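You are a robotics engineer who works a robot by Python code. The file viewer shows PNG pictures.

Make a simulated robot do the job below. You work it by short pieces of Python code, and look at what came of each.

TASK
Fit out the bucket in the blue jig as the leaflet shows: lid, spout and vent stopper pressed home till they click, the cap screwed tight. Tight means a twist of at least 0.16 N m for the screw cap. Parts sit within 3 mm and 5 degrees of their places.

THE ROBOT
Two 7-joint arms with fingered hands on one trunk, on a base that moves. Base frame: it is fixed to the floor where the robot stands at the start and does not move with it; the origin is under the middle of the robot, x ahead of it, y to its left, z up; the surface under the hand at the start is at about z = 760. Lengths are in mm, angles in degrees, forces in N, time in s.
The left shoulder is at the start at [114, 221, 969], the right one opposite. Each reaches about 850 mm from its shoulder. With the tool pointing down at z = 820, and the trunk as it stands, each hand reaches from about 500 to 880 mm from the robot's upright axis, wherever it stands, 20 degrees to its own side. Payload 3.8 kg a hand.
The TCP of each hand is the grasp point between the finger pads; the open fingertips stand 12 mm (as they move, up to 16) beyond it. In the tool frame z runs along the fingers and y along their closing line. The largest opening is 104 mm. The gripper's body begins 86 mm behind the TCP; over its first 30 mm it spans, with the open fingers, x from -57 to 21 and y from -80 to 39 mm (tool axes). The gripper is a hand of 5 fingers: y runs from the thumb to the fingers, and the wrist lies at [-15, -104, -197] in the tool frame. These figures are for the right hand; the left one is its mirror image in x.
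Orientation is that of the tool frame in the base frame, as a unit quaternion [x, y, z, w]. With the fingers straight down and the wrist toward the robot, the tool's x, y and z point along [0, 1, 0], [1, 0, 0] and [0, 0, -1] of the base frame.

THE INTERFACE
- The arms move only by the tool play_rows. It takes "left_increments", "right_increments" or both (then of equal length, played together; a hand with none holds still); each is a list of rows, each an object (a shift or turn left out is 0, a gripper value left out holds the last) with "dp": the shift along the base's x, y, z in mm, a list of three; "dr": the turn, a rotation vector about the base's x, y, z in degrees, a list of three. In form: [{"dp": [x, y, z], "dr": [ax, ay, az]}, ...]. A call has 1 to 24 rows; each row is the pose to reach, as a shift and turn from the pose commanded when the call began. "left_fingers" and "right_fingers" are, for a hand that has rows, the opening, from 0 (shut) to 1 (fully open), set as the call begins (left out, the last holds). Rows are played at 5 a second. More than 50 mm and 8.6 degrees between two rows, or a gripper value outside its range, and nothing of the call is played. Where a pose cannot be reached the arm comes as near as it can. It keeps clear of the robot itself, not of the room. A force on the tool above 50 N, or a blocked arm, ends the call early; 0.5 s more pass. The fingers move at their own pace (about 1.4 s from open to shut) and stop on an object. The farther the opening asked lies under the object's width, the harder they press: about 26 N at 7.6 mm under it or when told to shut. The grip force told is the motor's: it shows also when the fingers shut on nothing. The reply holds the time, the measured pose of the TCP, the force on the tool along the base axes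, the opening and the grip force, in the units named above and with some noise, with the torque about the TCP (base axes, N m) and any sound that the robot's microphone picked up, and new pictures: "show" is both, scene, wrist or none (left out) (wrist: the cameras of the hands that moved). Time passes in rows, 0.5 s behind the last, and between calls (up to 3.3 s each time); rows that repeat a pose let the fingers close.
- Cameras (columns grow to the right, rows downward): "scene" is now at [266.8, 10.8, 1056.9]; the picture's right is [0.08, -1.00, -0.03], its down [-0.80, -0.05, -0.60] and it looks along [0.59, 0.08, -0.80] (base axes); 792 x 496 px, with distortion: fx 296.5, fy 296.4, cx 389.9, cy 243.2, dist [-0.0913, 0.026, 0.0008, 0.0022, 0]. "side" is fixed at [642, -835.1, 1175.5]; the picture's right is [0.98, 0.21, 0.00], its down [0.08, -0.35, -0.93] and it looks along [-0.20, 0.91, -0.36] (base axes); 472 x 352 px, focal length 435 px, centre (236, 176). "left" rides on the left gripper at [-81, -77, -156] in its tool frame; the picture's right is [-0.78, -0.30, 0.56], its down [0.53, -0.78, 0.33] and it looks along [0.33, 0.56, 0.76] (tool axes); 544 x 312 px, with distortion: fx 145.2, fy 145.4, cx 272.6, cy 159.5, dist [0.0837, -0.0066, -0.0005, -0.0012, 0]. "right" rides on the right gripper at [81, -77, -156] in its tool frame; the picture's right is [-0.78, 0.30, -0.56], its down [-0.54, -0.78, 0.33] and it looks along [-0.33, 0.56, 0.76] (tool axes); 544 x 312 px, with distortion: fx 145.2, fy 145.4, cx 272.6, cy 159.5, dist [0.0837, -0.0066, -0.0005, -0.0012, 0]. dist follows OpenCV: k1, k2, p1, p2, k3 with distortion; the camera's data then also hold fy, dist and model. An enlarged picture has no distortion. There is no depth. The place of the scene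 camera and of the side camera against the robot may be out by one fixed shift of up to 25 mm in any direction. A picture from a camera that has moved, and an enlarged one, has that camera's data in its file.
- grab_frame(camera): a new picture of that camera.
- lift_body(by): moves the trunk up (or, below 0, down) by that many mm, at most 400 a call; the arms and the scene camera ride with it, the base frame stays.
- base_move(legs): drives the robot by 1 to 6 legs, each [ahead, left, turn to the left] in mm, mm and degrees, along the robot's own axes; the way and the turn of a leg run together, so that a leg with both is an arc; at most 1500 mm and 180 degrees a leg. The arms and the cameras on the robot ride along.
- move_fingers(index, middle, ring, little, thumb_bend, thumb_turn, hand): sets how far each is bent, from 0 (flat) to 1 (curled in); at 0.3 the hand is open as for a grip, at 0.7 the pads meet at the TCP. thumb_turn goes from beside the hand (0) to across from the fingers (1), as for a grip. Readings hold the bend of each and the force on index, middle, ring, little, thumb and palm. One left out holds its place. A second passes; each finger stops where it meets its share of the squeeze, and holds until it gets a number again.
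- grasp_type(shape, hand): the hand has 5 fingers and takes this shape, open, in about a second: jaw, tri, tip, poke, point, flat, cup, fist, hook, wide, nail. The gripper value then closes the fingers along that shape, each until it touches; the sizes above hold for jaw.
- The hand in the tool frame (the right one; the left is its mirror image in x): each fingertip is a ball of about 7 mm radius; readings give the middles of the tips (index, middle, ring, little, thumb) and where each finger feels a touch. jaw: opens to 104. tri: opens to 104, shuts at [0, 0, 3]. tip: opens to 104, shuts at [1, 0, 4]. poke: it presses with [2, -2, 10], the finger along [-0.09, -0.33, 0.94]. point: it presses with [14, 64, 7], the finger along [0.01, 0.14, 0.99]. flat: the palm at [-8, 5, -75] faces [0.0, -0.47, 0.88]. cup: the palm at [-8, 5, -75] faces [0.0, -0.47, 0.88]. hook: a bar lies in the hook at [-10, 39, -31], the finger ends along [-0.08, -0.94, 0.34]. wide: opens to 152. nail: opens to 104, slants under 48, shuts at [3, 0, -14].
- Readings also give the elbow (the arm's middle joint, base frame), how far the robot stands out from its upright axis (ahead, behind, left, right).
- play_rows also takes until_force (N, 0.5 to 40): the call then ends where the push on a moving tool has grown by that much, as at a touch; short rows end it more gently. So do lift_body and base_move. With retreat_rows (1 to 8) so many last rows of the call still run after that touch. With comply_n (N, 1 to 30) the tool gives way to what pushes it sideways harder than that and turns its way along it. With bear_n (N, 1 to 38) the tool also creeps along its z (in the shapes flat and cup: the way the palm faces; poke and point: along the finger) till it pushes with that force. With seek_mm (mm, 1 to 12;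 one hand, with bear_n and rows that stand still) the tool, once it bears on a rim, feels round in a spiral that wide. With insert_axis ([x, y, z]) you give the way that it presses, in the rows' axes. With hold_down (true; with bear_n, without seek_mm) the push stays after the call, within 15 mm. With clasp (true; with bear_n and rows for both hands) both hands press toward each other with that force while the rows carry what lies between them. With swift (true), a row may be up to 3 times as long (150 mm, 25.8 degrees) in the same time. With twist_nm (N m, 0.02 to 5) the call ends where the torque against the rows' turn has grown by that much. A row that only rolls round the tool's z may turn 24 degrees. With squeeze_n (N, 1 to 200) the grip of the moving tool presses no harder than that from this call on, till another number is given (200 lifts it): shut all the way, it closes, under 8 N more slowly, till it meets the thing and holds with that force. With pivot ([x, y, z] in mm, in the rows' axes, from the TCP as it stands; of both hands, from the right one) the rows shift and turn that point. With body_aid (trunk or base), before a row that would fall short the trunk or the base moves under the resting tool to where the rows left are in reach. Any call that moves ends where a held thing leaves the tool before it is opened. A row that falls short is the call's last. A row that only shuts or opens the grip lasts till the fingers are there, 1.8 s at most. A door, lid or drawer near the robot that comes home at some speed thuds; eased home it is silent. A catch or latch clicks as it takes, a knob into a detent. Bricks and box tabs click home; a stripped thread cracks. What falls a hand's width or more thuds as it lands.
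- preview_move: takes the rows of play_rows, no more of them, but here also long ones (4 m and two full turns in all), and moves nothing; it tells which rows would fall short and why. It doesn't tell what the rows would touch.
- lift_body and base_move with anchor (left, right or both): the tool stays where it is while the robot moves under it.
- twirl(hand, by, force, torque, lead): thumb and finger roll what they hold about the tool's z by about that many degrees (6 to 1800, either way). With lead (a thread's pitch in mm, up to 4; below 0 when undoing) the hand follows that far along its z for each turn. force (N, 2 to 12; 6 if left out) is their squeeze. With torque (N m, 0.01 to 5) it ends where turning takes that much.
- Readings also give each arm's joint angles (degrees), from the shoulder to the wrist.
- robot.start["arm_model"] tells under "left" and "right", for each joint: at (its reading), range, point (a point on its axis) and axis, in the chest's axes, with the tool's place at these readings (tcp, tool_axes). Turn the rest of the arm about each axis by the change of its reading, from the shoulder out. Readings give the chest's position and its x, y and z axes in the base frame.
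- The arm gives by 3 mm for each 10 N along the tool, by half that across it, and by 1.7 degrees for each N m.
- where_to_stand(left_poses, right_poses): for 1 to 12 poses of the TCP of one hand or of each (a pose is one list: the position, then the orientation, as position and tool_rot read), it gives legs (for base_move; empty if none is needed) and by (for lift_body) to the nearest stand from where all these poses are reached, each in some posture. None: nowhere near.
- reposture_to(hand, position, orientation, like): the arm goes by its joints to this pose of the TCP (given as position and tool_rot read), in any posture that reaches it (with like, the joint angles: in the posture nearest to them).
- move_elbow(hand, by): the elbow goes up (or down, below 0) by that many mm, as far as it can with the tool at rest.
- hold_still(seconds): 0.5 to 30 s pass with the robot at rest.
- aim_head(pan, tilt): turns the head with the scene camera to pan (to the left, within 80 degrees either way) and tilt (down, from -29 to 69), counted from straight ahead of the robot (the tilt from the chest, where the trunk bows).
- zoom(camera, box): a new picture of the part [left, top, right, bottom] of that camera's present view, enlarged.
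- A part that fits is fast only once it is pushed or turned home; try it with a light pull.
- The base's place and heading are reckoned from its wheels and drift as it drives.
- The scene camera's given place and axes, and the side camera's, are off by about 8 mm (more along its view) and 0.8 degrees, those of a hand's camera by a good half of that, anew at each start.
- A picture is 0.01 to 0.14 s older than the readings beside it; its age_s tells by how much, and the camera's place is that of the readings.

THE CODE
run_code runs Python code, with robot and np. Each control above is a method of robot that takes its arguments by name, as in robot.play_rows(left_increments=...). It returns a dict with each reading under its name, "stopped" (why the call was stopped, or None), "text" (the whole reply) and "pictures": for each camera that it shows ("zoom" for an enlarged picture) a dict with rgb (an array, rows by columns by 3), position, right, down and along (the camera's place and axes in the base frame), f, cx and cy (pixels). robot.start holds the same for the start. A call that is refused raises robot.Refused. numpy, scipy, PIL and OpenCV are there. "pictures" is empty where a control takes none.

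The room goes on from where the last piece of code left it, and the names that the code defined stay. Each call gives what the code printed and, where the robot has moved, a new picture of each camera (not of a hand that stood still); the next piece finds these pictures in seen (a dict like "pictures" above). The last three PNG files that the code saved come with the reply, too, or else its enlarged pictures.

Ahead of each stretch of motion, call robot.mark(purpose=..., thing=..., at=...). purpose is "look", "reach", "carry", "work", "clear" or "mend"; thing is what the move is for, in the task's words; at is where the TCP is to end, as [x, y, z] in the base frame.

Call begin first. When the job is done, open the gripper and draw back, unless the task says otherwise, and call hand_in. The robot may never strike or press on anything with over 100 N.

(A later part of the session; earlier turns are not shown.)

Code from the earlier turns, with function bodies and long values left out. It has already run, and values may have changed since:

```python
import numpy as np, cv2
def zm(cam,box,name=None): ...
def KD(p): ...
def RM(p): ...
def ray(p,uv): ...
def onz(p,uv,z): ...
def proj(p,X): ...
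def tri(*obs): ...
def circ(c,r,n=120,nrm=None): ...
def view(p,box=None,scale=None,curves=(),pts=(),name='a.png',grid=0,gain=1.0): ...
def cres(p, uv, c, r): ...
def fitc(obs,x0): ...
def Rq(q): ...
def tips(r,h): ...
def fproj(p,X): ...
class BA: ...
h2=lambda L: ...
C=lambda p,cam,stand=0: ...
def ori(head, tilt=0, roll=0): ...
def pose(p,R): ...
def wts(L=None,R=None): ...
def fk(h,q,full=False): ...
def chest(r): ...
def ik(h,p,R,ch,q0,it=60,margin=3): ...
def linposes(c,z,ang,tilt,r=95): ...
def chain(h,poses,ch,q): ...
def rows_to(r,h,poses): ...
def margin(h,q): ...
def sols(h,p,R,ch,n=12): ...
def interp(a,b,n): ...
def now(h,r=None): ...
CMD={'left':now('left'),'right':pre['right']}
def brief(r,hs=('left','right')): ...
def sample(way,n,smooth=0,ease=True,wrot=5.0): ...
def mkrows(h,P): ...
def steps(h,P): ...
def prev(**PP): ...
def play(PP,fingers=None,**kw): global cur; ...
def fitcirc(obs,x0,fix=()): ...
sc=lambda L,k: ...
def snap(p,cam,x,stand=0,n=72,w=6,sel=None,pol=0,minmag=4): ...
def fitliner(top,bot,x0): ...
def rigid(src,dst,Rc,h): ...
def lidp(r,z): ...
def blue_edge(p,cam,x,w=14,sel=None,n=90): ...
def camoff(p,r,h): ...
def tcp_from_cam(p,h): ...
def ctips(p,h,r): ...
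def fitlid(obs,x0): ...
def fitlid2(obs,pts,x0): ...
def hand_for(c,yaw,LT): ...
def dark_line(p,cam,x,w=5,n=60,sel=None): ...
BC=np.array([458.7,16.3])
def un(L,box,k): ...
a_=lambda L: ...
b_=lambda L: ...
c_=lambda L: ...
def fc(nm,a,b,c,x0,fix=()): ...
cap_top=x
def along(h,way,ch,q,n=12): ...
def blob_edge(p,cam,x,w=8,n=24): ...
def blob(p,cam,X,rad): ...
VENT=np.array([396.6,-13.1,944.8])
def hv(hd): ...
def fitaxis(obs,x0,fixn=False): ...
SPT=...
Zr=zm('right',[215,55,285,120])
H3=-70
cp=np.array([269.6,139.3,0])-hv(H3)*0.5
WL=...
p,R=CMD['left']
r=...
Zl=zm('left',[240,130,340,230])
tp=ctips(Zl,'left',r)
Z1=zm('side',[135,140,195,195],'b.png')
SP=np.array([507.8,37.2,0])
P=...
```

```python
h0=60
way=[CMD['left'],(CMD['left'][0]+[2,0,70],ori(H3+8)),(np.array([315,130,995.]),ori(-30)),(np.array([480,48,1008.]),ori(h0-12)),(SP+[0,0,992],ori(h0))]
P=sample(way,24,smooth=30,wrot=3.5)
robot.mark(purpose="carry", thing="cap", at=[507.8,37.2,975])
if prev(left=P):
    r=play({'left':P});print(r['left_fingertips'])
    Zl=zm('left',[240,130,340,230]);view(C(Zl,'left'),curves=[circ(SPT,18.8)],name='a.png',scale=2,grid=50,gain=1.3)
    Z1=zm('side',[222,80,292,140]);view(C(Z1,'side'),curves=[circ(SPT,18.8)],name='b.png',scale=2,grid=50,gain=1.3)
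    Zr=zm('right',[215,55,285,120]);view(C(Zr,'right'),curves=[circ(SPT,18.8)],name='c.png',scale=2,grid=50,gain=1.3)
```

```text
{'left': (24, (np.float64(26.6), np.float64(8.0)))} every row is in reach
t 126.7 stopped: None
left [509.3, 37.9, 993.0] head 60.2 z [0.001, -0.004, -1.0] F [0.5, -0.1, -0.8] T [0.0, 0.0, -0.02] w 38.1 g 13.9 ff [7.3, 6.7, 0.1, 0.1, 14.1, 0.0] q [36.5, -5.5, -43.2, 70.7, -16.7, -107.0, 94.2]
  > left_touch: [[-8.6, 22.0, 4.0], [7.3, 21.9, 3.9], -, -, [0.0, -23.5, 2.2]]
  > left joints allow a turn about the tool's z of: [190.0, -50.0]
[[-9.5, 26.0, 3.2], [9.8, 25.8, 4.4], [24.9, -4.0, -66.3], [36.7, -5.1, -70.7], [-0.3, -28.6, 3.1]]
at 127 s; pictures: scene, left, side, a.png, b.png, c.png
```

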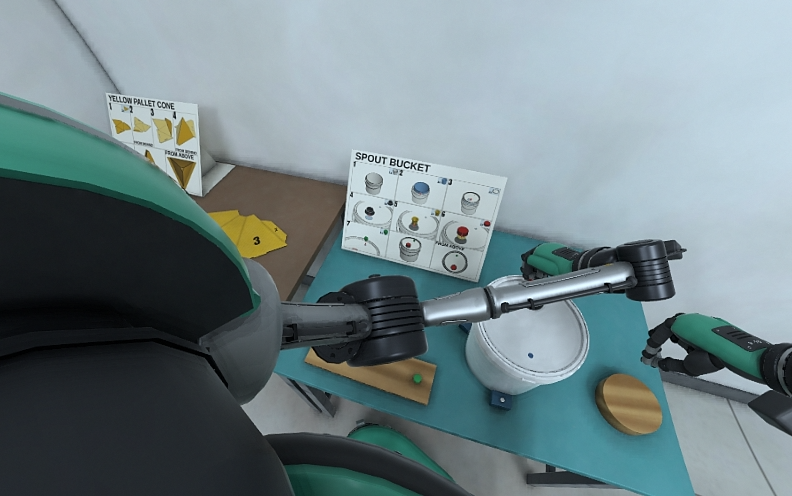

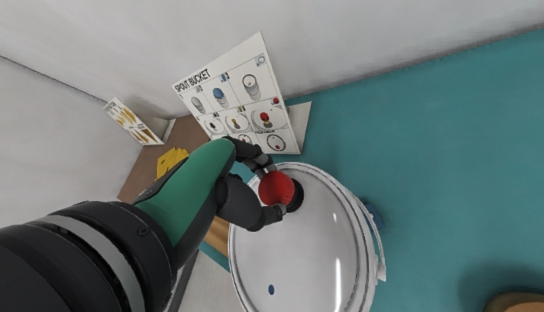

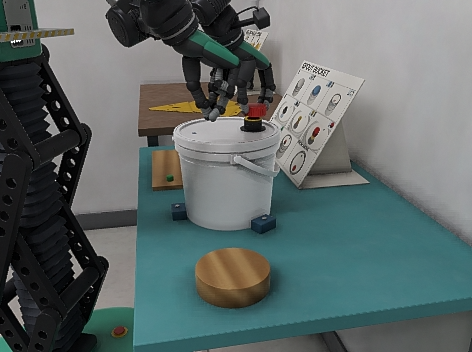

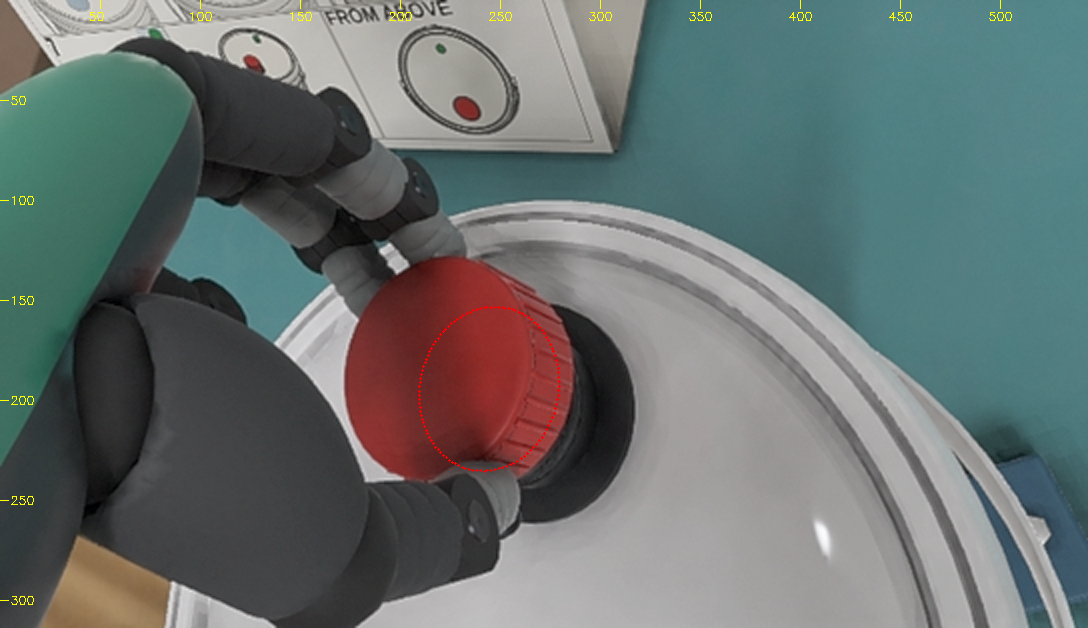

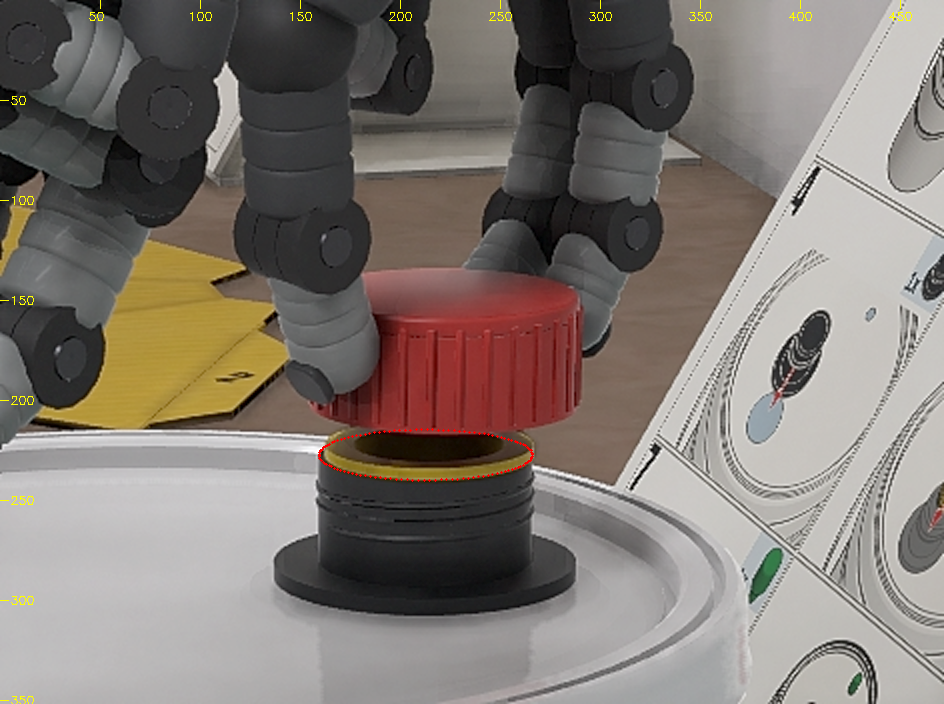

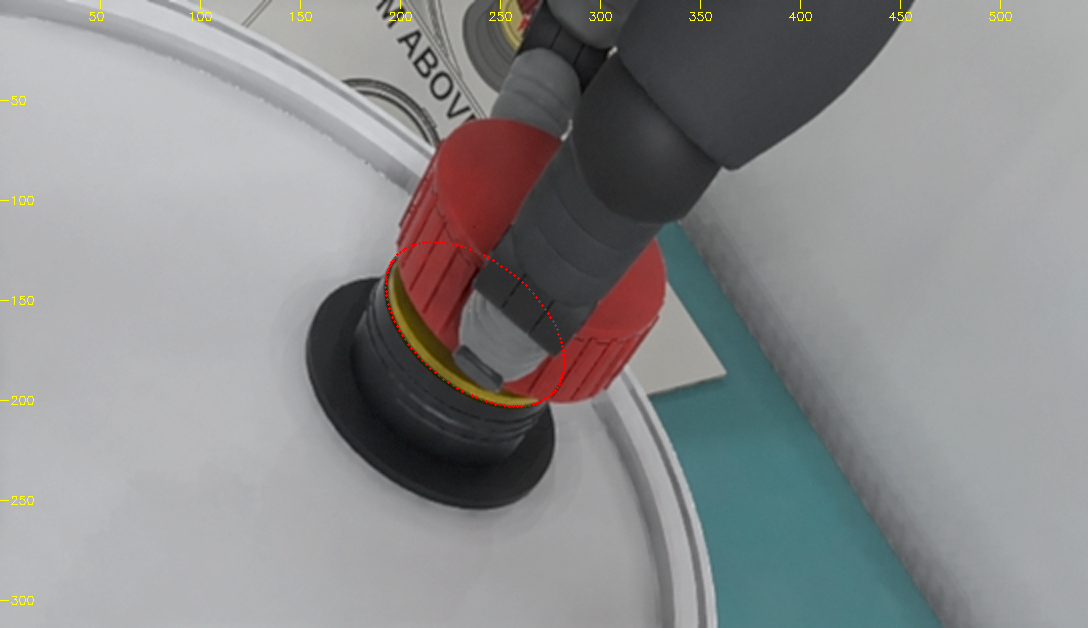

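```python
ct_,n=fitaxis([(Zr,'right',(-0.3,23.2),h2([(492,118),(438,165),(455,222),(665,285),(655,240),(540,127)])),(Zr,'right',(-19.3,23.6),h2([(398,255),(430,333),(570,402),(610,388)])),
 (Z1,'side',(-19.3,23.6),h2([(450,433),(380,429),(540,424),(580,408)])),(Z1,'side',(-0.3,23.2),h2([(450,268),(390,271),(550,278)])),
 (Zl,'left',(-0.3,23.2),h2([(446,256),(345,385),(380,290),(410,477)])),(Zl,'left',(-19.3,23.6),h2([(573,385),(562,325),(550,450)]))],[511,37,996,0,0])
print('off',ct_-10*n-SPT)
pc,Rc_=tcp_from_cam(Zl,'left');print(pc,Rc_.inv().apply(ct_-10*n-pc), 'via reading',now('left')[1].inv().apply(ct_-10*n-now('left')[0]))
# cap in the left camera alone
x,e=fitcirc([(Zl,'left',0,h2([(446,256),(345,385),(380,290),(410,477)]))],[*ct_,23.2],fix=(2,3));print(x,Rc_.inv().apply(x[:3]-pc))
x2,e=fitcirc([(Zl,'left',0,h2([(634,410),(540,522),(590,319),(600,495)]))],[*SPT[:2],946,27.1],fix=(2,3));print('flange in left',x2,x[:2]-x2[:2])
```

```text
top [511.   34.7 997.2] n [0.01, 0.004, 1.0] [-0.9 -0.2  1.4  1.2  0.3 -1.7  1.2 -0.1  2.7  0.2 -0.1  0.3 -0.4 -4.6  0.2  1.1 -1.4  2.4  2.3  3.  -0.5 -0.3  1.1 -1.8  0.   0. ]
off [ 2.5 -2.7 19.4]
[509.1  35.1 992.4] [-1.8  0.5  5.2] via reading [-3.  -2.   5.8]
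[511.3  32.7 997.2  23.2] [-3.1 -1.  -4.8]
flange in left [506.9  36.1 946.   27.1] [ 4.4 -3.4]
at 127 s; pictures: none, as the robot has not moved
```

```python
p,R=CMD['left'];o=np.array([-3.4,2.1,0])
P=[(p+o*min(1,(i+1)/2)+[0,0,-z],R) for i,z in enumerate([1.5,4,7,9.5,12,14,16,18,20,22,24,26])]
CC=(p+o).copy()
r=play({'left':P},until_force=4);print(r['left_fingertips'])
Z1=zm('side',[222,80,292,140]);view(C(Z1,'side'),curves=[circ(SPT,18.8)],name='b.png',scale=2,grid=50,gain=1.3)
Zr=zm('right',[215,55,285,120]);view(C(Zr,'right'),curves=[circ(SPT,18.8)],name='c.png',scale=2,grid=50,gain=1.3)
```

```text
t 129.4 stopped: stopped in row 11 (left hand): the force on the tool changed by as much as was asked; the commanded pose now lies on the row's line, as far along as the tool got
left [505.3, 39.2, 975.8] head 60.0 z [0.002, -0.001, -1.0] F [0.0, -0.1, 1.6] T [0.05, -0.01, 0.04] w 38.1 g 14.2 ff [7.2, 8.1, 0.0, 0.0, 13.8, 0.0] q [39.9, -0.9, -52.0, 69.7, -6.4, -106.0, 101.3]
  > left_touch: [[-6.9, 22.3, 4.8], [7.1, 21.5, 4.2], -, -, [-0.3, -24.2, 1.1]]
  > left joints allow a turn about the tool's z of: [190.0, -50.0]
  > stopped in row 11 (left hand): the force on the tool changed by as much as was asked; the commanded pose now lies on the row's line, as far along as the tool got
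[[-9.5, 26.0, 3.2], [9.0, 25.2, 3.8], [24.9, -4.0, -66.3], [36.7, -5.1, -70.7], [-0.1, -28.9, 2.7]]
at 129 s; pictures: scene, left, side, b.png, c.png
```

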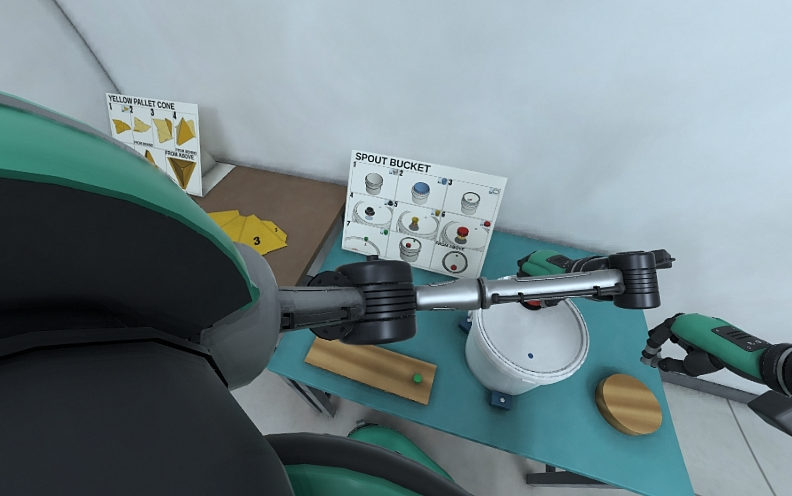

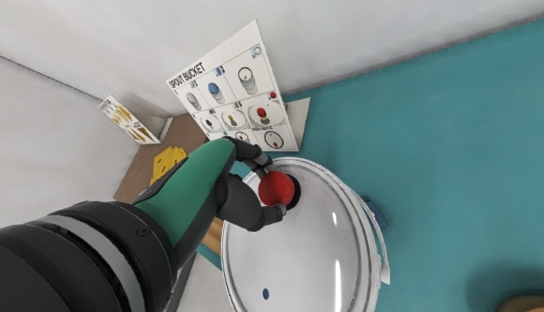

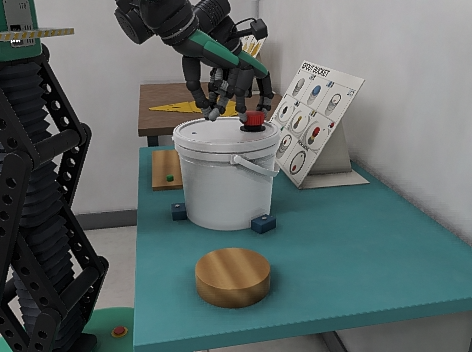

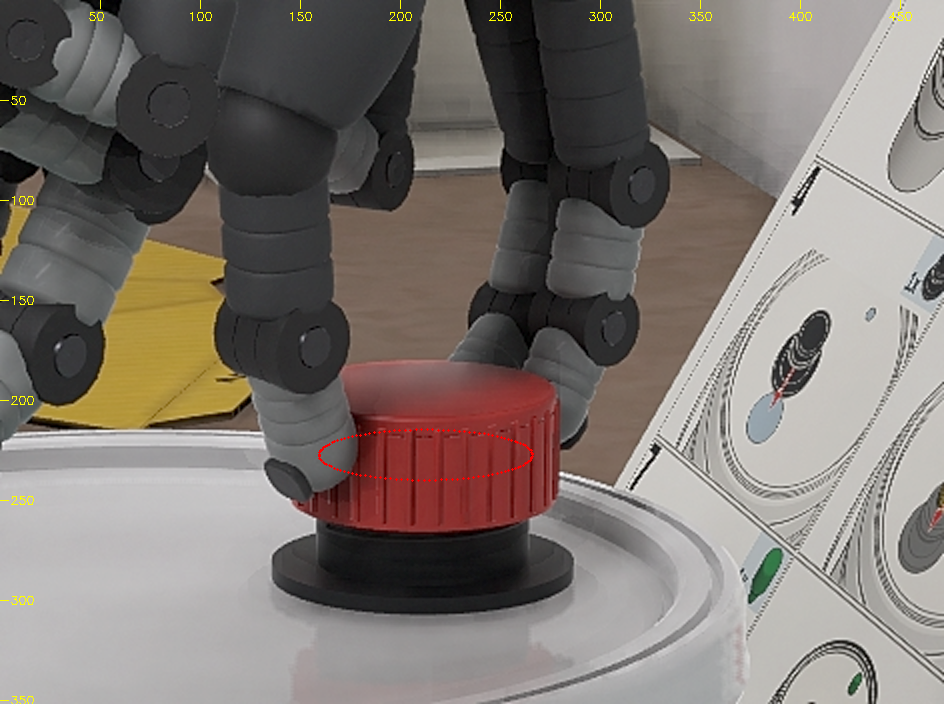

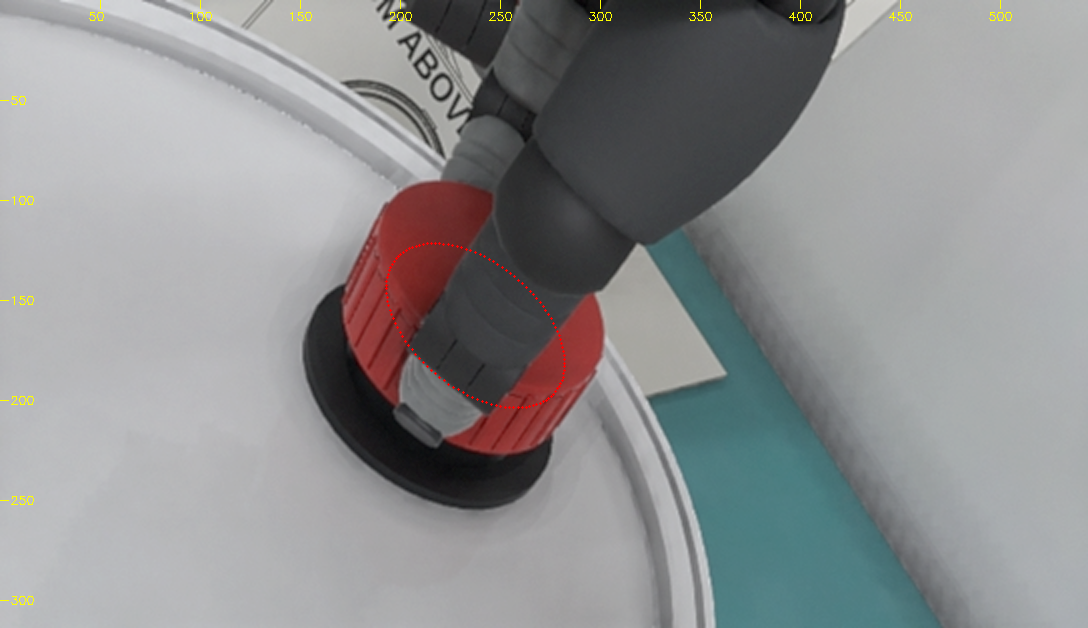

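```python
def cen(hd): return np.array([np.interp(hd,[-130,-70,60],[2.6,2.3,0]),np.interp(hd,[-130,-70,60],[-2.2,-1.9,0]),0])
def heading(h='left',r=None):
    y=now(h,r)[1].apply([0,1,0]);return np.degrees(np.arctan2(y[1],y[0]))
def turnrows(a,b,n):
    return [{'dp':[float(v) for v in cen(x)-cen(a)],'dr':[0.,0.,float(x-a)]} for x in np.linspace(a,b,n+1)[1:]]
robot.mark(purpose="work", thing="cap", at=[507.8,37.2,970])
r=robot.play_rows(left_increments=turnrows(60,-118,21),bear_n=6,twist_nm=0.16);cur=r;brief(r,['left']);print(r['left_fingertips'])
Z1=zm('side',[222,80,292,140]);view(C(Z1,'side'),curves=[circ(SPT,18.8)],name='b.png',scale=2,grid=50,gain=1.3)
Zr=zm('right',[215,55,285,120]);view(C(Zr,'right'),curves=[circ(SPT,18.8)],name='c.png',scale=2,grid=50,gain=1.3)
```

```text
t 134.1 stopped: None
left [507.3, 36.2, 975.2] head -118.1 z [-0.002, -0.001, -1.0] F [0.6, -0.2, 4.4] T [-0.02, 0.0, 0.04] w 38.5 g 15.8 ff [7.3, 7.5, 0.1, 0.1, 15.2, 0.0] q [60.2, 8.2, -60.7, 38.0, 90.8, -84.4, -98.0]
  > left_touch: [[-8.1, 21.8, 4.0], [8.0, 20.5, 3.6], -, -, [-0.7, -23.8, 2.8]]
  > left joints allow a turn about the tool's z of: [10.0, -220.0]
[[-9.5, 26.0, 3.2], [8.3, 26.7, 2.9], [24.9, -4.0, -66.3], [36.7, -5.1, -70.7], [-1.1, -28.0, 3.4]]
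at 134 s; pictures: scene, left, side, b.png, c.png
```

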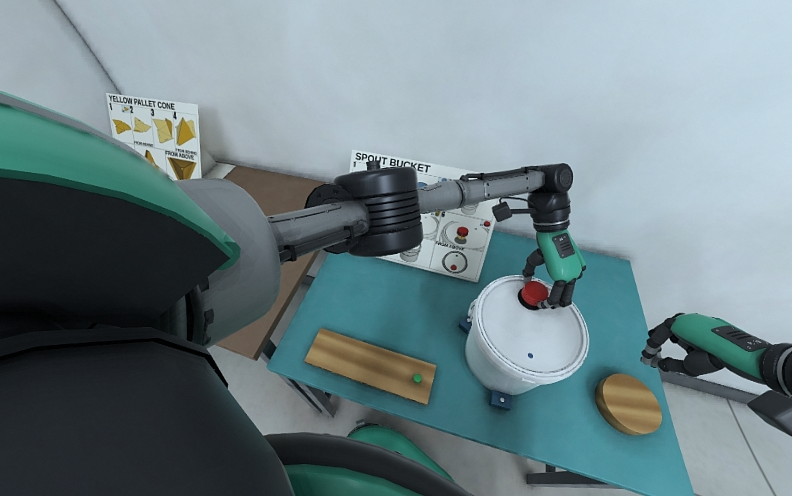

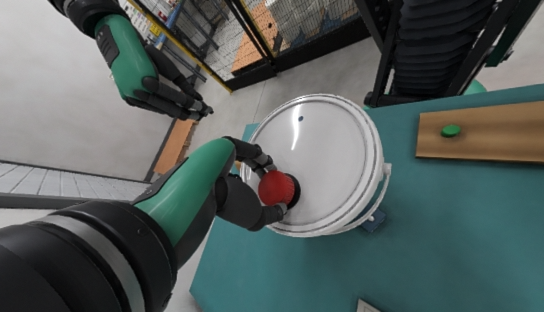

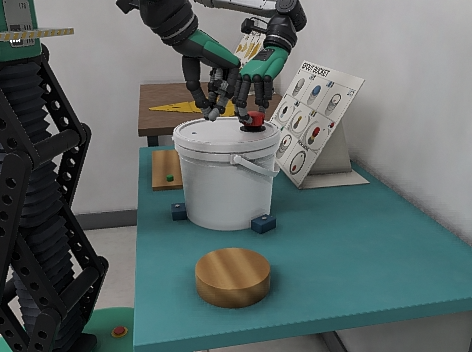

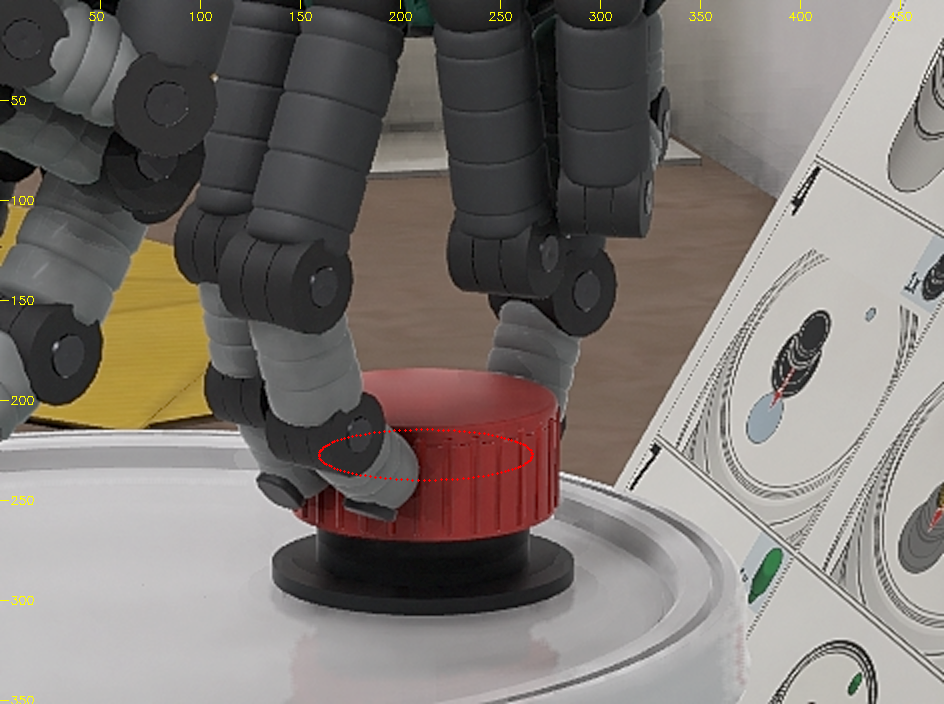

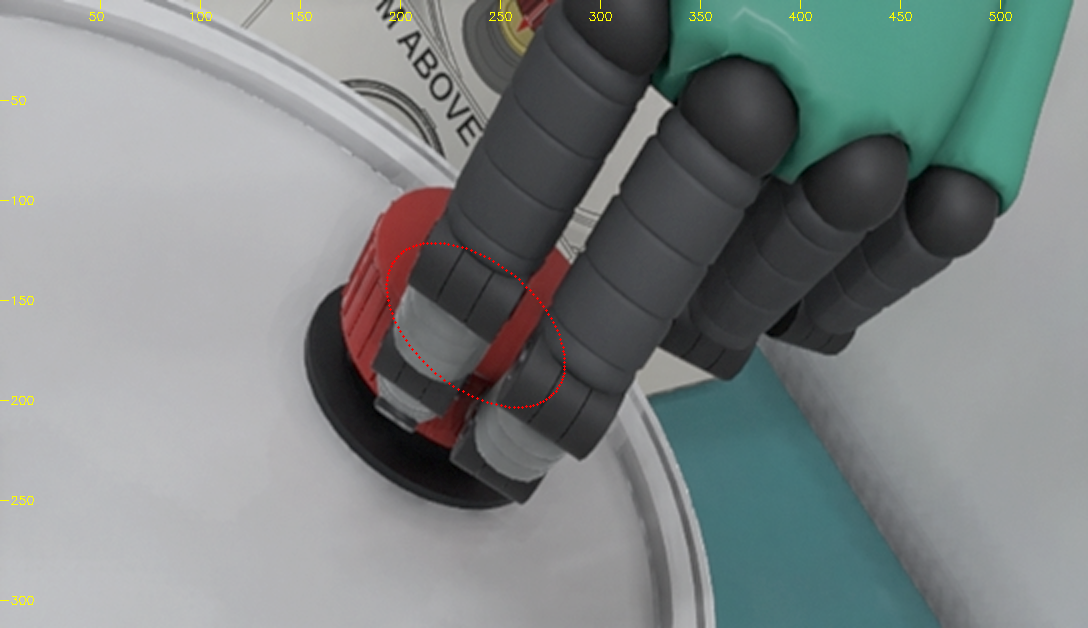

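```python
def rewind(a,b,dz=1.2):
    global cur
    n=int(np.ceil(abs(b-a)/21));t=np.arange(1,n+1)/n;t=0.6*t+0.4*(3*t*t-2*t**3)
    while np.max(np.diff(np.r_[0,t]))*abs(b-a)>23.5:
        n+=1;t=np.arange(1,n+1)/n;t=0.6*t+0.4*(3*t*t-2*t**3)
    z=[0.,0.,dz]
    rows=[{'dp':z}]+[{'dp':z,'dr':[0.,0.,float((b-a)*u)]} for u in t]
    r=robot.play_rows(left_increments=rows,left_fingers=64/104);cur=r;brief(r,['left'])
    sh=[float(v) for v in cen(b)-cen(a)]
    r=robot.play_rows(left_increments=[{'dp':sh}]*4,left_fingers=33/104,squeeze_n=20);cur=r;brief(r,['left'])
def look_cap():
    global Z1,Zr
    Z1=zm('side',[222,80,292,140]);view(C(Z1,'side'),curves=[circ(SPT,18.8)],name='b.png',scale=2,grid=50,gain=1.3)
rewind(-118,60)
if cur['left_finger forces'][4]>8:
    r=robot.play_rows(left_increments=turnrows(60,-118,21),bear_n=6,twist_nm=0.16);cur=r;brief(r,['left'])
look_cap()
```

```text
t 136.7 stopped: None
left [508.2, 36.9, 973.6] head 60.0 z [0.006, -0.002, -1.0] F [-1.2, 0.5, -1.2] T [0.03, 0.01, 0.01] w 64.1 g 0.0 ff [0.0, 0.0, 0.0, 0.0, 0.0, 0.1] q [39.9, -1.5, -51.7, 68.5, -6.9, -105.2, 101.2]
  > left joints allow a turn about the tool's z of: [190.0, -40.0]
t 137.9 stopped: None
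left [504.5, 38.9, 973.1] head 59.6 z [0.002, -0.001, -1.0] F [-0.1, -0.2, -0.6] T [0.0, -0.01, -0.02] w 38.8 g 19.6 ff [9.7, 8.6, 0.0, 0.1, 18.0, 0.0] q [39.4, -1.0, -51.8, 69.4, -6.9, -105.6, 100.9]
  > left_mean force: [-0.25, 0.04, -0.05]
  > left_touch: [[-7.8, 23.3, 3.6], [8.2, 20.7, 2.6], -, -, [-1.5, -21.6, 3.1]]
  > right_mean force: [-0.07, -0.12, 0.2]
  > left joints allow a turn about the tool's z of: [190.0, -40.0]
t 142.5 stopped: None
left [508.9, 35.2, 971.3] head -118.0 z [0.001, -0.002, -1.0] F [3.6, -0.5, 5.9] T [-0.03, 0.02, 0.01] w 38.3 g 18.4 ff [9.0, 7.6, 0.0, 0.1, 17.6, 0.0] q [60.1, 8.2, -60.8, 37.8, 90.7, -83.9, -98.4]
  > left_touch: [[-8.1, 22.6, 4.3], [7.1, 20.7, 2.8], -, -, [-1.3, -22.9, 3.0]]
  > left joints allow a turn about the tool's z of: [10.0, -220.0]
at 142 s; pictures: scene, left, side, b.png
```

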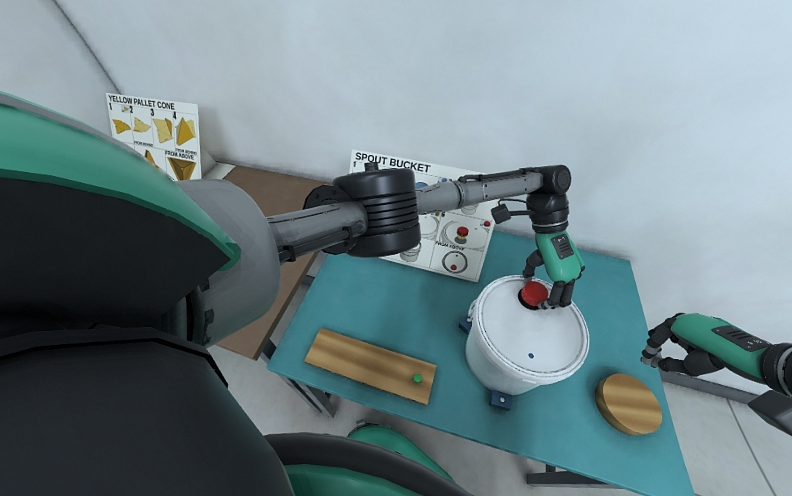

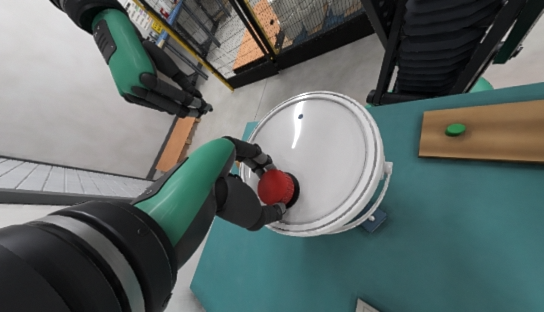

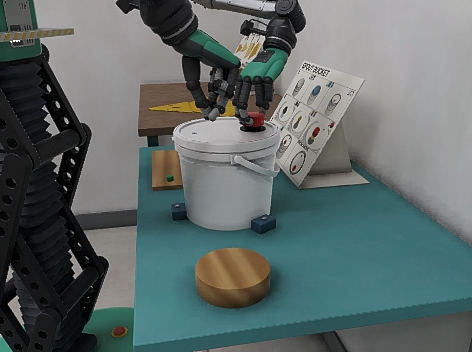

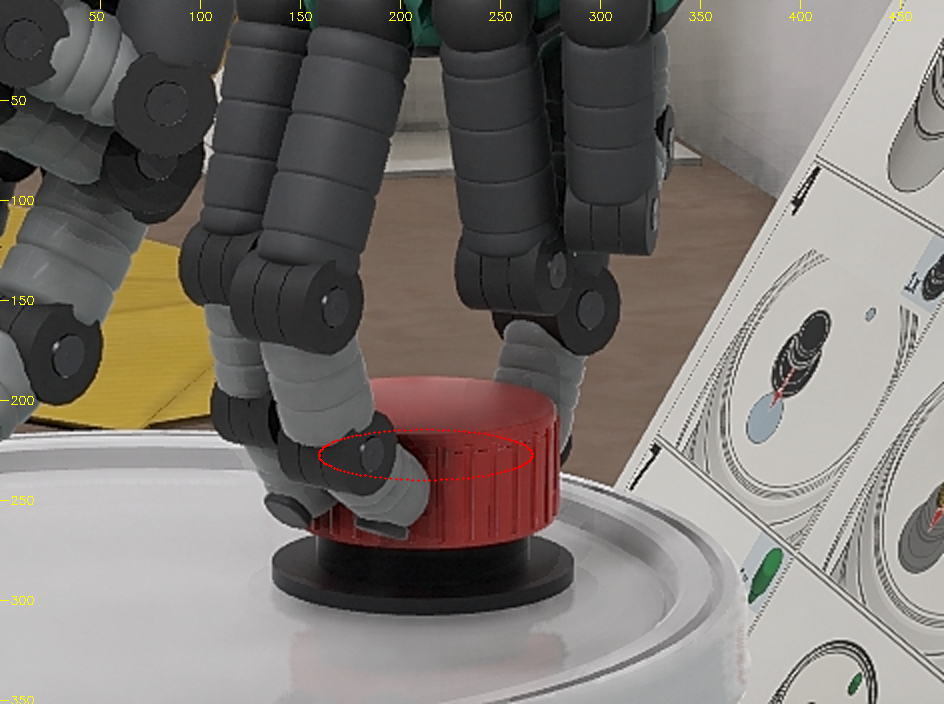

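```python
rewind(-118,60,dz=2.8)
if cur['left_finger forces'][4]>8:
    r=robot.play_rows(left_increments=turnrows(60,-118,21),bear_n=6,twist_nm=0.16);cur=r;brief(r,['left'])
look_cap()
```

```text
t 145.1 stopped: None
left [506.8, 38.4, 968.6] head 60.1 z [0.0, -0.006, -1.0] F [0.3, 0.5, -0.6] T [-0.02, 0.0, 0.0] w 62.9 g 0.0 ff [0.1, 0.1, 0.0, 0.0, 0.0, 0.0] q [39.2, -1.8, -51.1, 68.1, -7.6, -104.6, 101.1]
  > left joints allow a turn about the tool's z of: [190.0, -40.0]
t 146.3 stopped: None
left [505.2, 39.4, 969.2] head 59.9 z [-0.002, -0.006, -1.0] F [0.1, 0.8, 0.7] T [-0.02, -0.04, 0.03] w 39.3 g 19.5 ff [9.4, 7.3, 0.0, 0.0, 16.9, 0.0] q [38.9, -1.4, -51.1, 68.8, -7.6, -104.8, 100.8]
  > left_mean force: [-0.16, -0.22, -0.06]
  > left_touch: [[-8.4, 23.4, 3.8], [5.0, 23.3, 2.5], -, -, [0.7, -22.1, 1.7]]
  > right_mean force: [0.08, -0.07, -0.24]
  > left joints allow a turn about the tool's z of: [190.0, -40.0]
t 151.1 stopped: None
left [507.2, 37.9, 966.8] head -118.0 z [0.003, -0.003, -1.0] F [-0.7, 0.8, 5.7] T [0.02, -0.06, 0.05] w 38.0 g 17.6 ff [10.2, 8.0, 0.1, 0.1, 17.4, 0.0] q [59.7, 8.0, -60.8, 37.3, 90.4, -83.5, -98.8]
  > left_touch: [[-6.7, 22.1, 4.2], [7.6, 21.8, 2.9], -, -, [-0.2, -23.8, 3.2]]
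  > left joints allow a turn about the tool's z of: [10.0, -220.0]
at 151 s; pictures: scene, left, side, b.png
```

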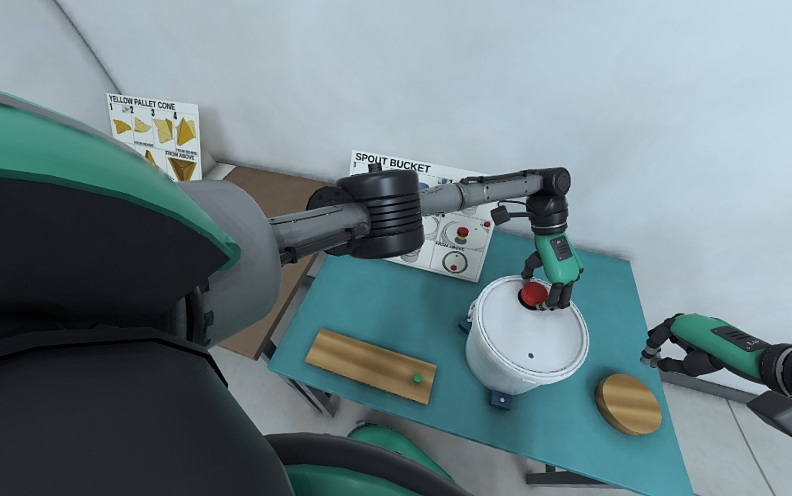

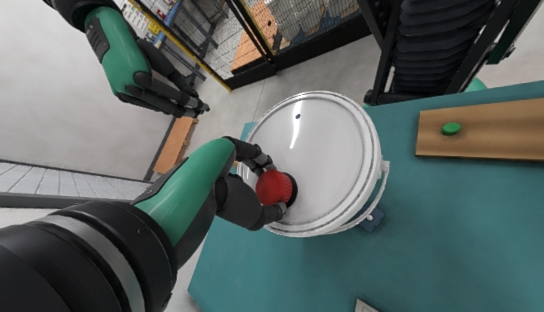

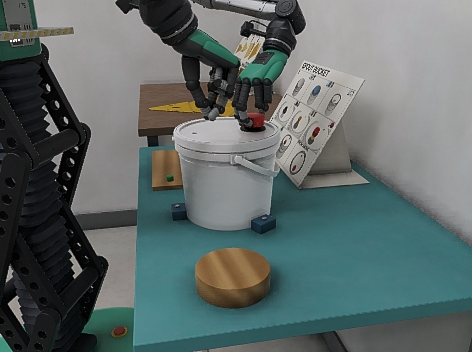

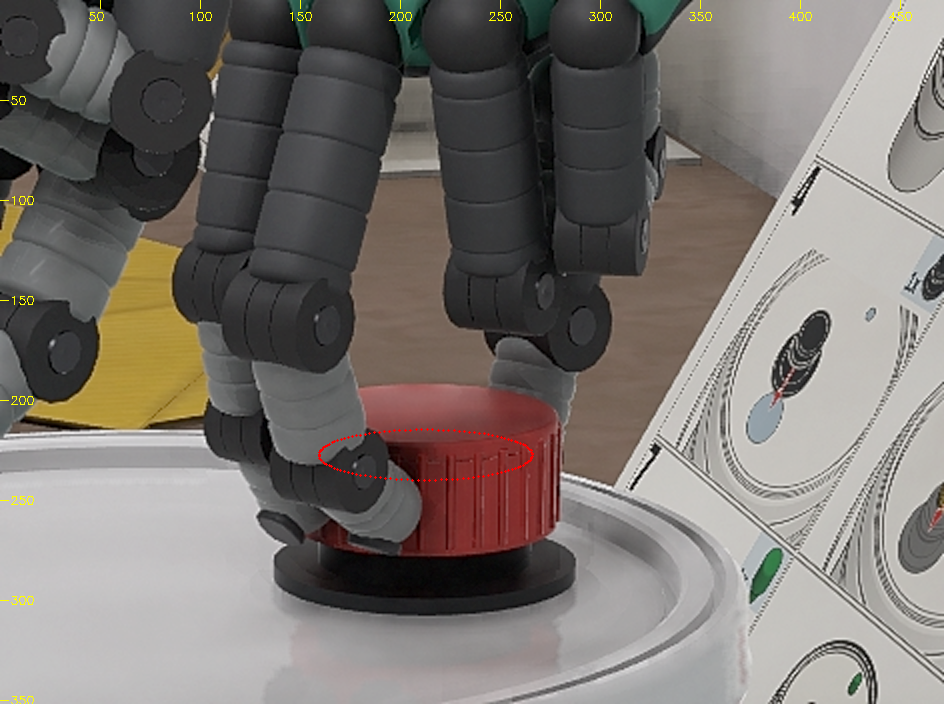

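```python
rewind(-118,60,dz=7.0)
if cur['left_finger forces'][4]>8:
    r=robot.play_rows(left_increments=turnrows(60,-118,24),bear_n=6,twist_nm=0.15);cur=r;brief(r,['left'])
look_cap()
```

```text
t 153.8 stopped: None
left [507.2, 37.6, 970.9] head 60.1 z [0.001, -0.002, -1.0] F [0.3, -0.2, -0.5] T [0.01, 0.03, 0.01] w 64.0 g 0.0 ff [0.0, 0.0, 0.1, 0.1, 0.1, 0.0] q [39.4, -1.8, -51.4, 68.1, -7.5, -105.0, 101.2]
  > left joints allow a turn about the tool's z of: [190.0, -40.0]
t 155.0 stopped: None
left [505.6, 38.8, 969.1] head 60.1 z [0.0, 0.0, -1.0] F [1.1, 0.2, -0.5] T [0.04, 0.0, 0.0] w 39.7 g 20.2 ff [9.9, 7.5, 0.0, 0.0, 16.8, 0.0] q [39.1, -1.4, -51.4, 68.8, -7.5, -105.2, 100.9]
  > left_mean force: [-0.17, -0.13, 0.04]
  > left_touch: [[-6.6, 23.2, 4.3], [6.0, 21.5, 3.7], -, -, [-0.7, -21.8, 3.5]]
  > right_mean force: [0.1, -0.11, -0.07]
  > left joints allow a turn about the tool's z of: [190.0, -40.0]
t 160.2 stopped: None
left [508.9, 35.7, 968.1] head -118.1 z [0.001, -0.002, -1.0] F [3.3, -1.1, 7.1] T [-0.02, 0.02, 0.05] w 38.3 g 18.2 ff [9.7, 8.4, 0.0, 0.0, 16.9, 0.0] q [60.1, 7.5, -60.6, 36.4, 90.4, -83.8, -99.2]
  > left_touch: [[-7.8, 23.0, 3.5], [7.1, 21.3, 2.8], -, -, [0.0, -22.9, 2.7]]
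  > left joints allow a turn about the tool's z of: [10.0, -220.0]
at 160 s; pictures: scene, side, b.png
```

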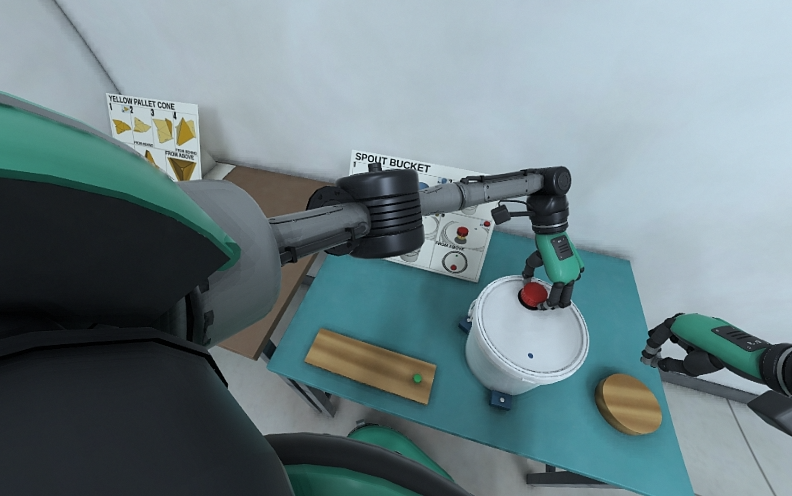

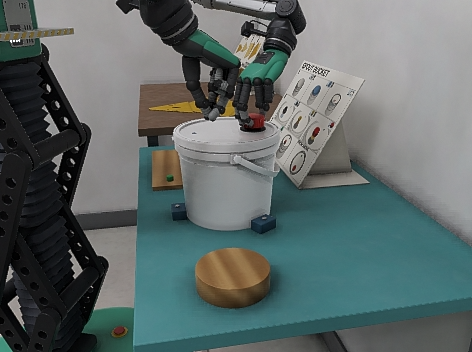

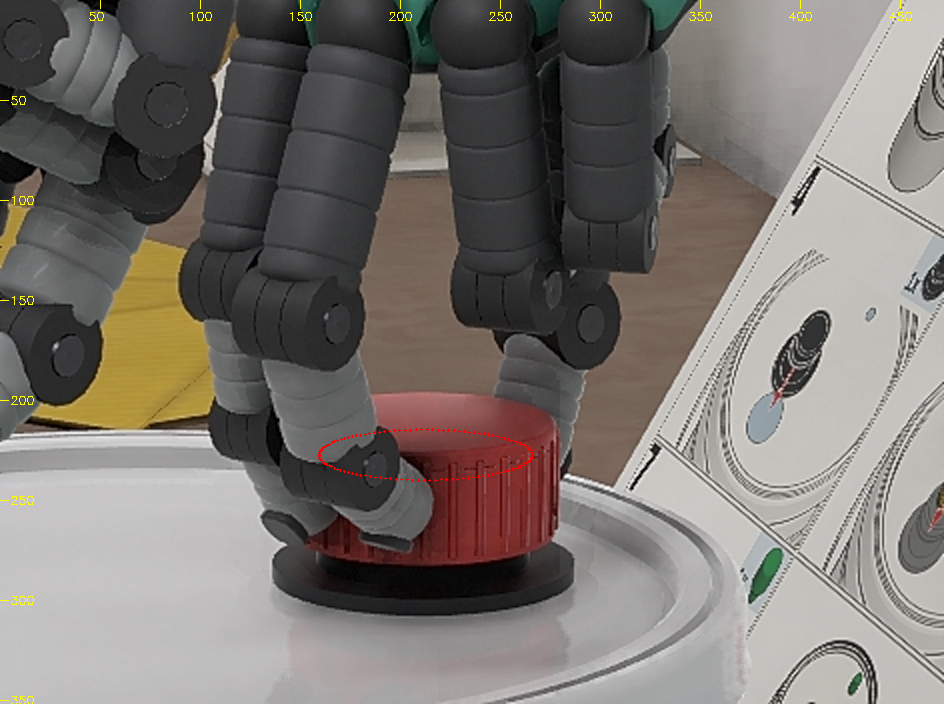

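```python
rewind(-118,50,dz=4.5)
if cur['left_finger forces'][4]>8:
    r=robot.play_rows(left_increments=turnrows(50,-94,24),bear_n=8,twist_nm=0.2);cur=r;brief(r,['left'])
look_cap()
```

```text
t 162.8 stopped: None
left [507.4, 36.6, 969.0] head 49.8 z [0.003, -0.003, -1.0] F [-0.2, 0.2, -0.5] T [0.0, -0.03, -0.01] w 64.1 g 0.1 ff [0.1, 0.0, 0.1, 0.0, 0.0, 0.0] q [35.6, 0.4, -49.5, 73.9, -10.5, -100.1, 91.3]
  > left joints allow a turn about the tool's z of: [180.0, -50.0]
t 164.1 stopped: None
left [505.7, 39.2, 968.2] head 49.9 z [-0.002, 0.001, -1.0] F [-1.2, -0.1, -0.4] T [-0.01, 0.01, 0.0] w 38.5 g 20.1 ff [9.4, 9.0, 0.1, 0.0, 18.4, 0.1] q [35.2, 0.8, -49.6, 74.7, -10.5, -100.6, 91.1]
  > left_mean force: [-0.11, -0.37, 0.24]
  > left_touch: [[-8.1, 23.0, 3.8], [7.3, 21.4, 3.6], -, -, [-1.2, -21.9, 1.4]]
  > right_mean force: [0.05, -0.16, 0.05]
  > left joints allow a turn about the tool's z of: [180.0, -50.0]
t 166.0 stopped: stopped in row 6 (left hand): the torque grew by the amount asked; the commanded pose is now the measured one
left [506.3, 39.6, 968.7] head 23.3 z [0.005, -0.003, -1.0] F [0.8, -0.9, 0.8] T [0.04, -0.01, 0.13] w 38.1 g 19.8 ff [9.3, 9.0, 0.1, 0.1, 17.6, 0.1] q [32.6, 11.2, -51.9, 86.5, -3.3, -86.9, 71.7]
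  > left_touch: [[-8.6, 22.6, 4.5], [6.8, 20.6, 4.4], -, -, [-3.0, -21.9, 3.0]]
  > left joints allow a turn about the tool's z of: [150.0, -80.0]
  > stopped in row 6 (left hand): the torque grew by the amount asked; the commanded pose is now the measured one
at 166 s; pictures: scene, left, side, b.png
```

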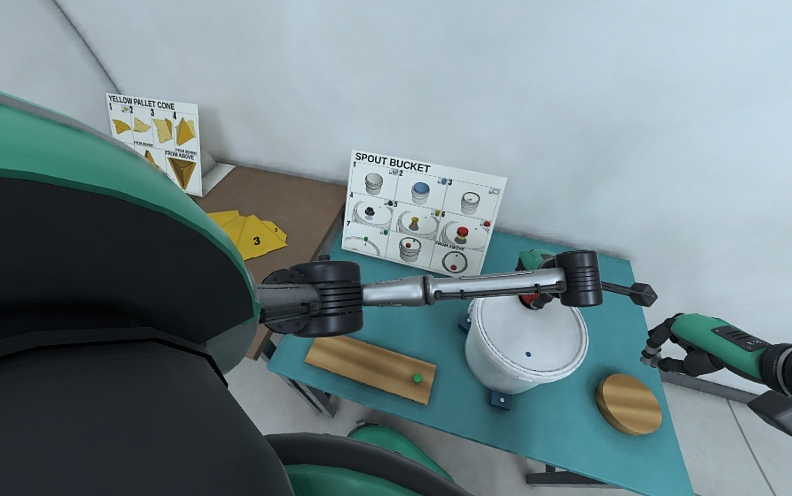

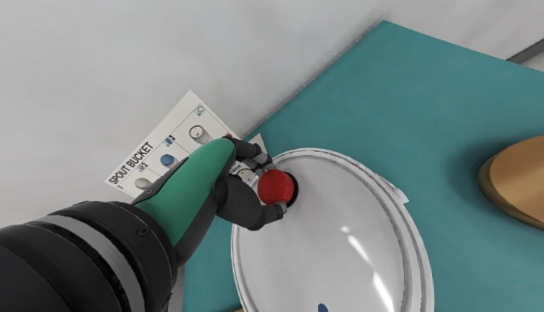

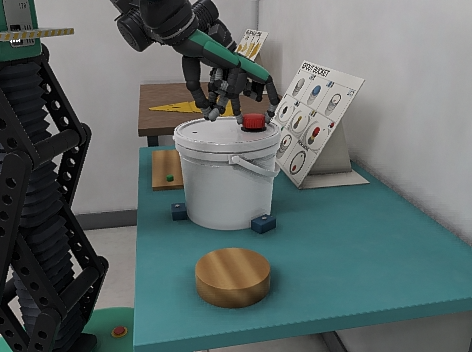

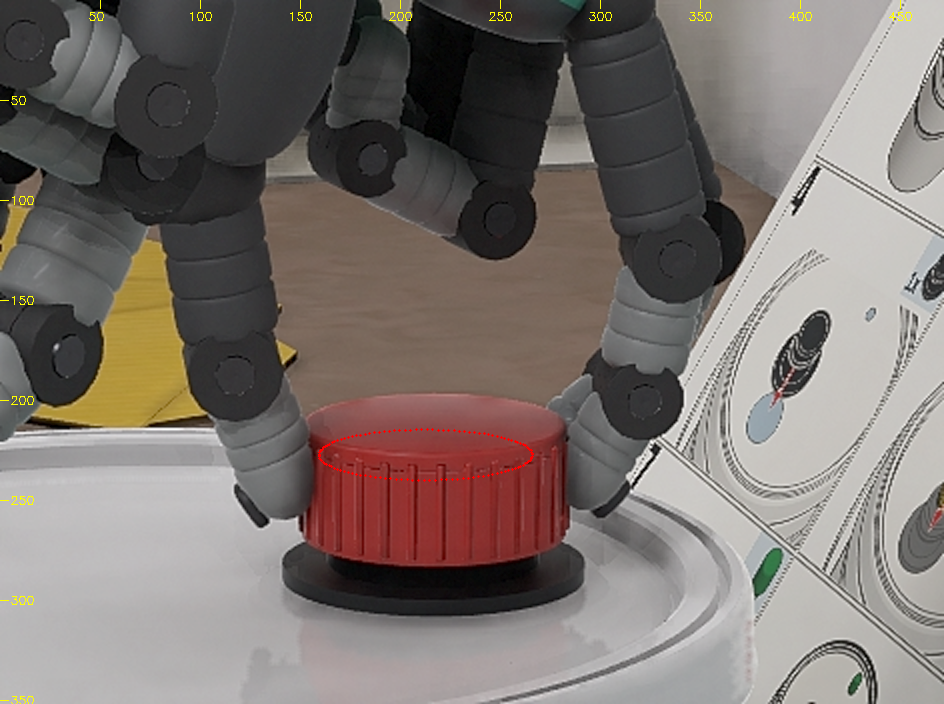

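```python
rows=[{'dp':[0.,0.,0.]}]*4+[{'dr':[0.,0.,-float(a)]} for a in(1.5,3,4.5,6,6,6)]
r=robot.play_rows(left_increments=rows,bear_n=12,twist_nm=0.22);cur=r;brief(r,['left'])
look_cap()
Zc=zm('scene',[440,240,620,400]);view(C(Zc,'scene'),curves=[circ([*BC,949.5],104.6),circ(VENT,5)],name='a.png',scale=1.3,grid=50)
```

```text
t 168.2 stopped: None
left [507.3, 39.1, 967.5] head 17.4 z [0.012, -0.007, -1.0] F [0.1, 0.3, 11.3] T [-0.03, 0.04, 0.17] w 38.5 g 18.7 ff [9.6, 9.4, 0.0, 0.0, 17.8, 0.0] q [32.3, 13.2, -52.2, 87.9, -1.2, -83.0, 67.4]
  > left_mean force: [0.0, -0.39, 11.69]
  > left_touch: [[-7.9, 21.7, 3.8], [8.5, 20.7, 3.0], -, -, [-1.2, -22.9, 3.0]]
  > right_mean force: [0.6, 0.06, -0.32]
  > left joints allow a turn about the tool's z of: [140.0, -80.0]
at 168 s; pictures: scene, left, side, b.png, a.png
```

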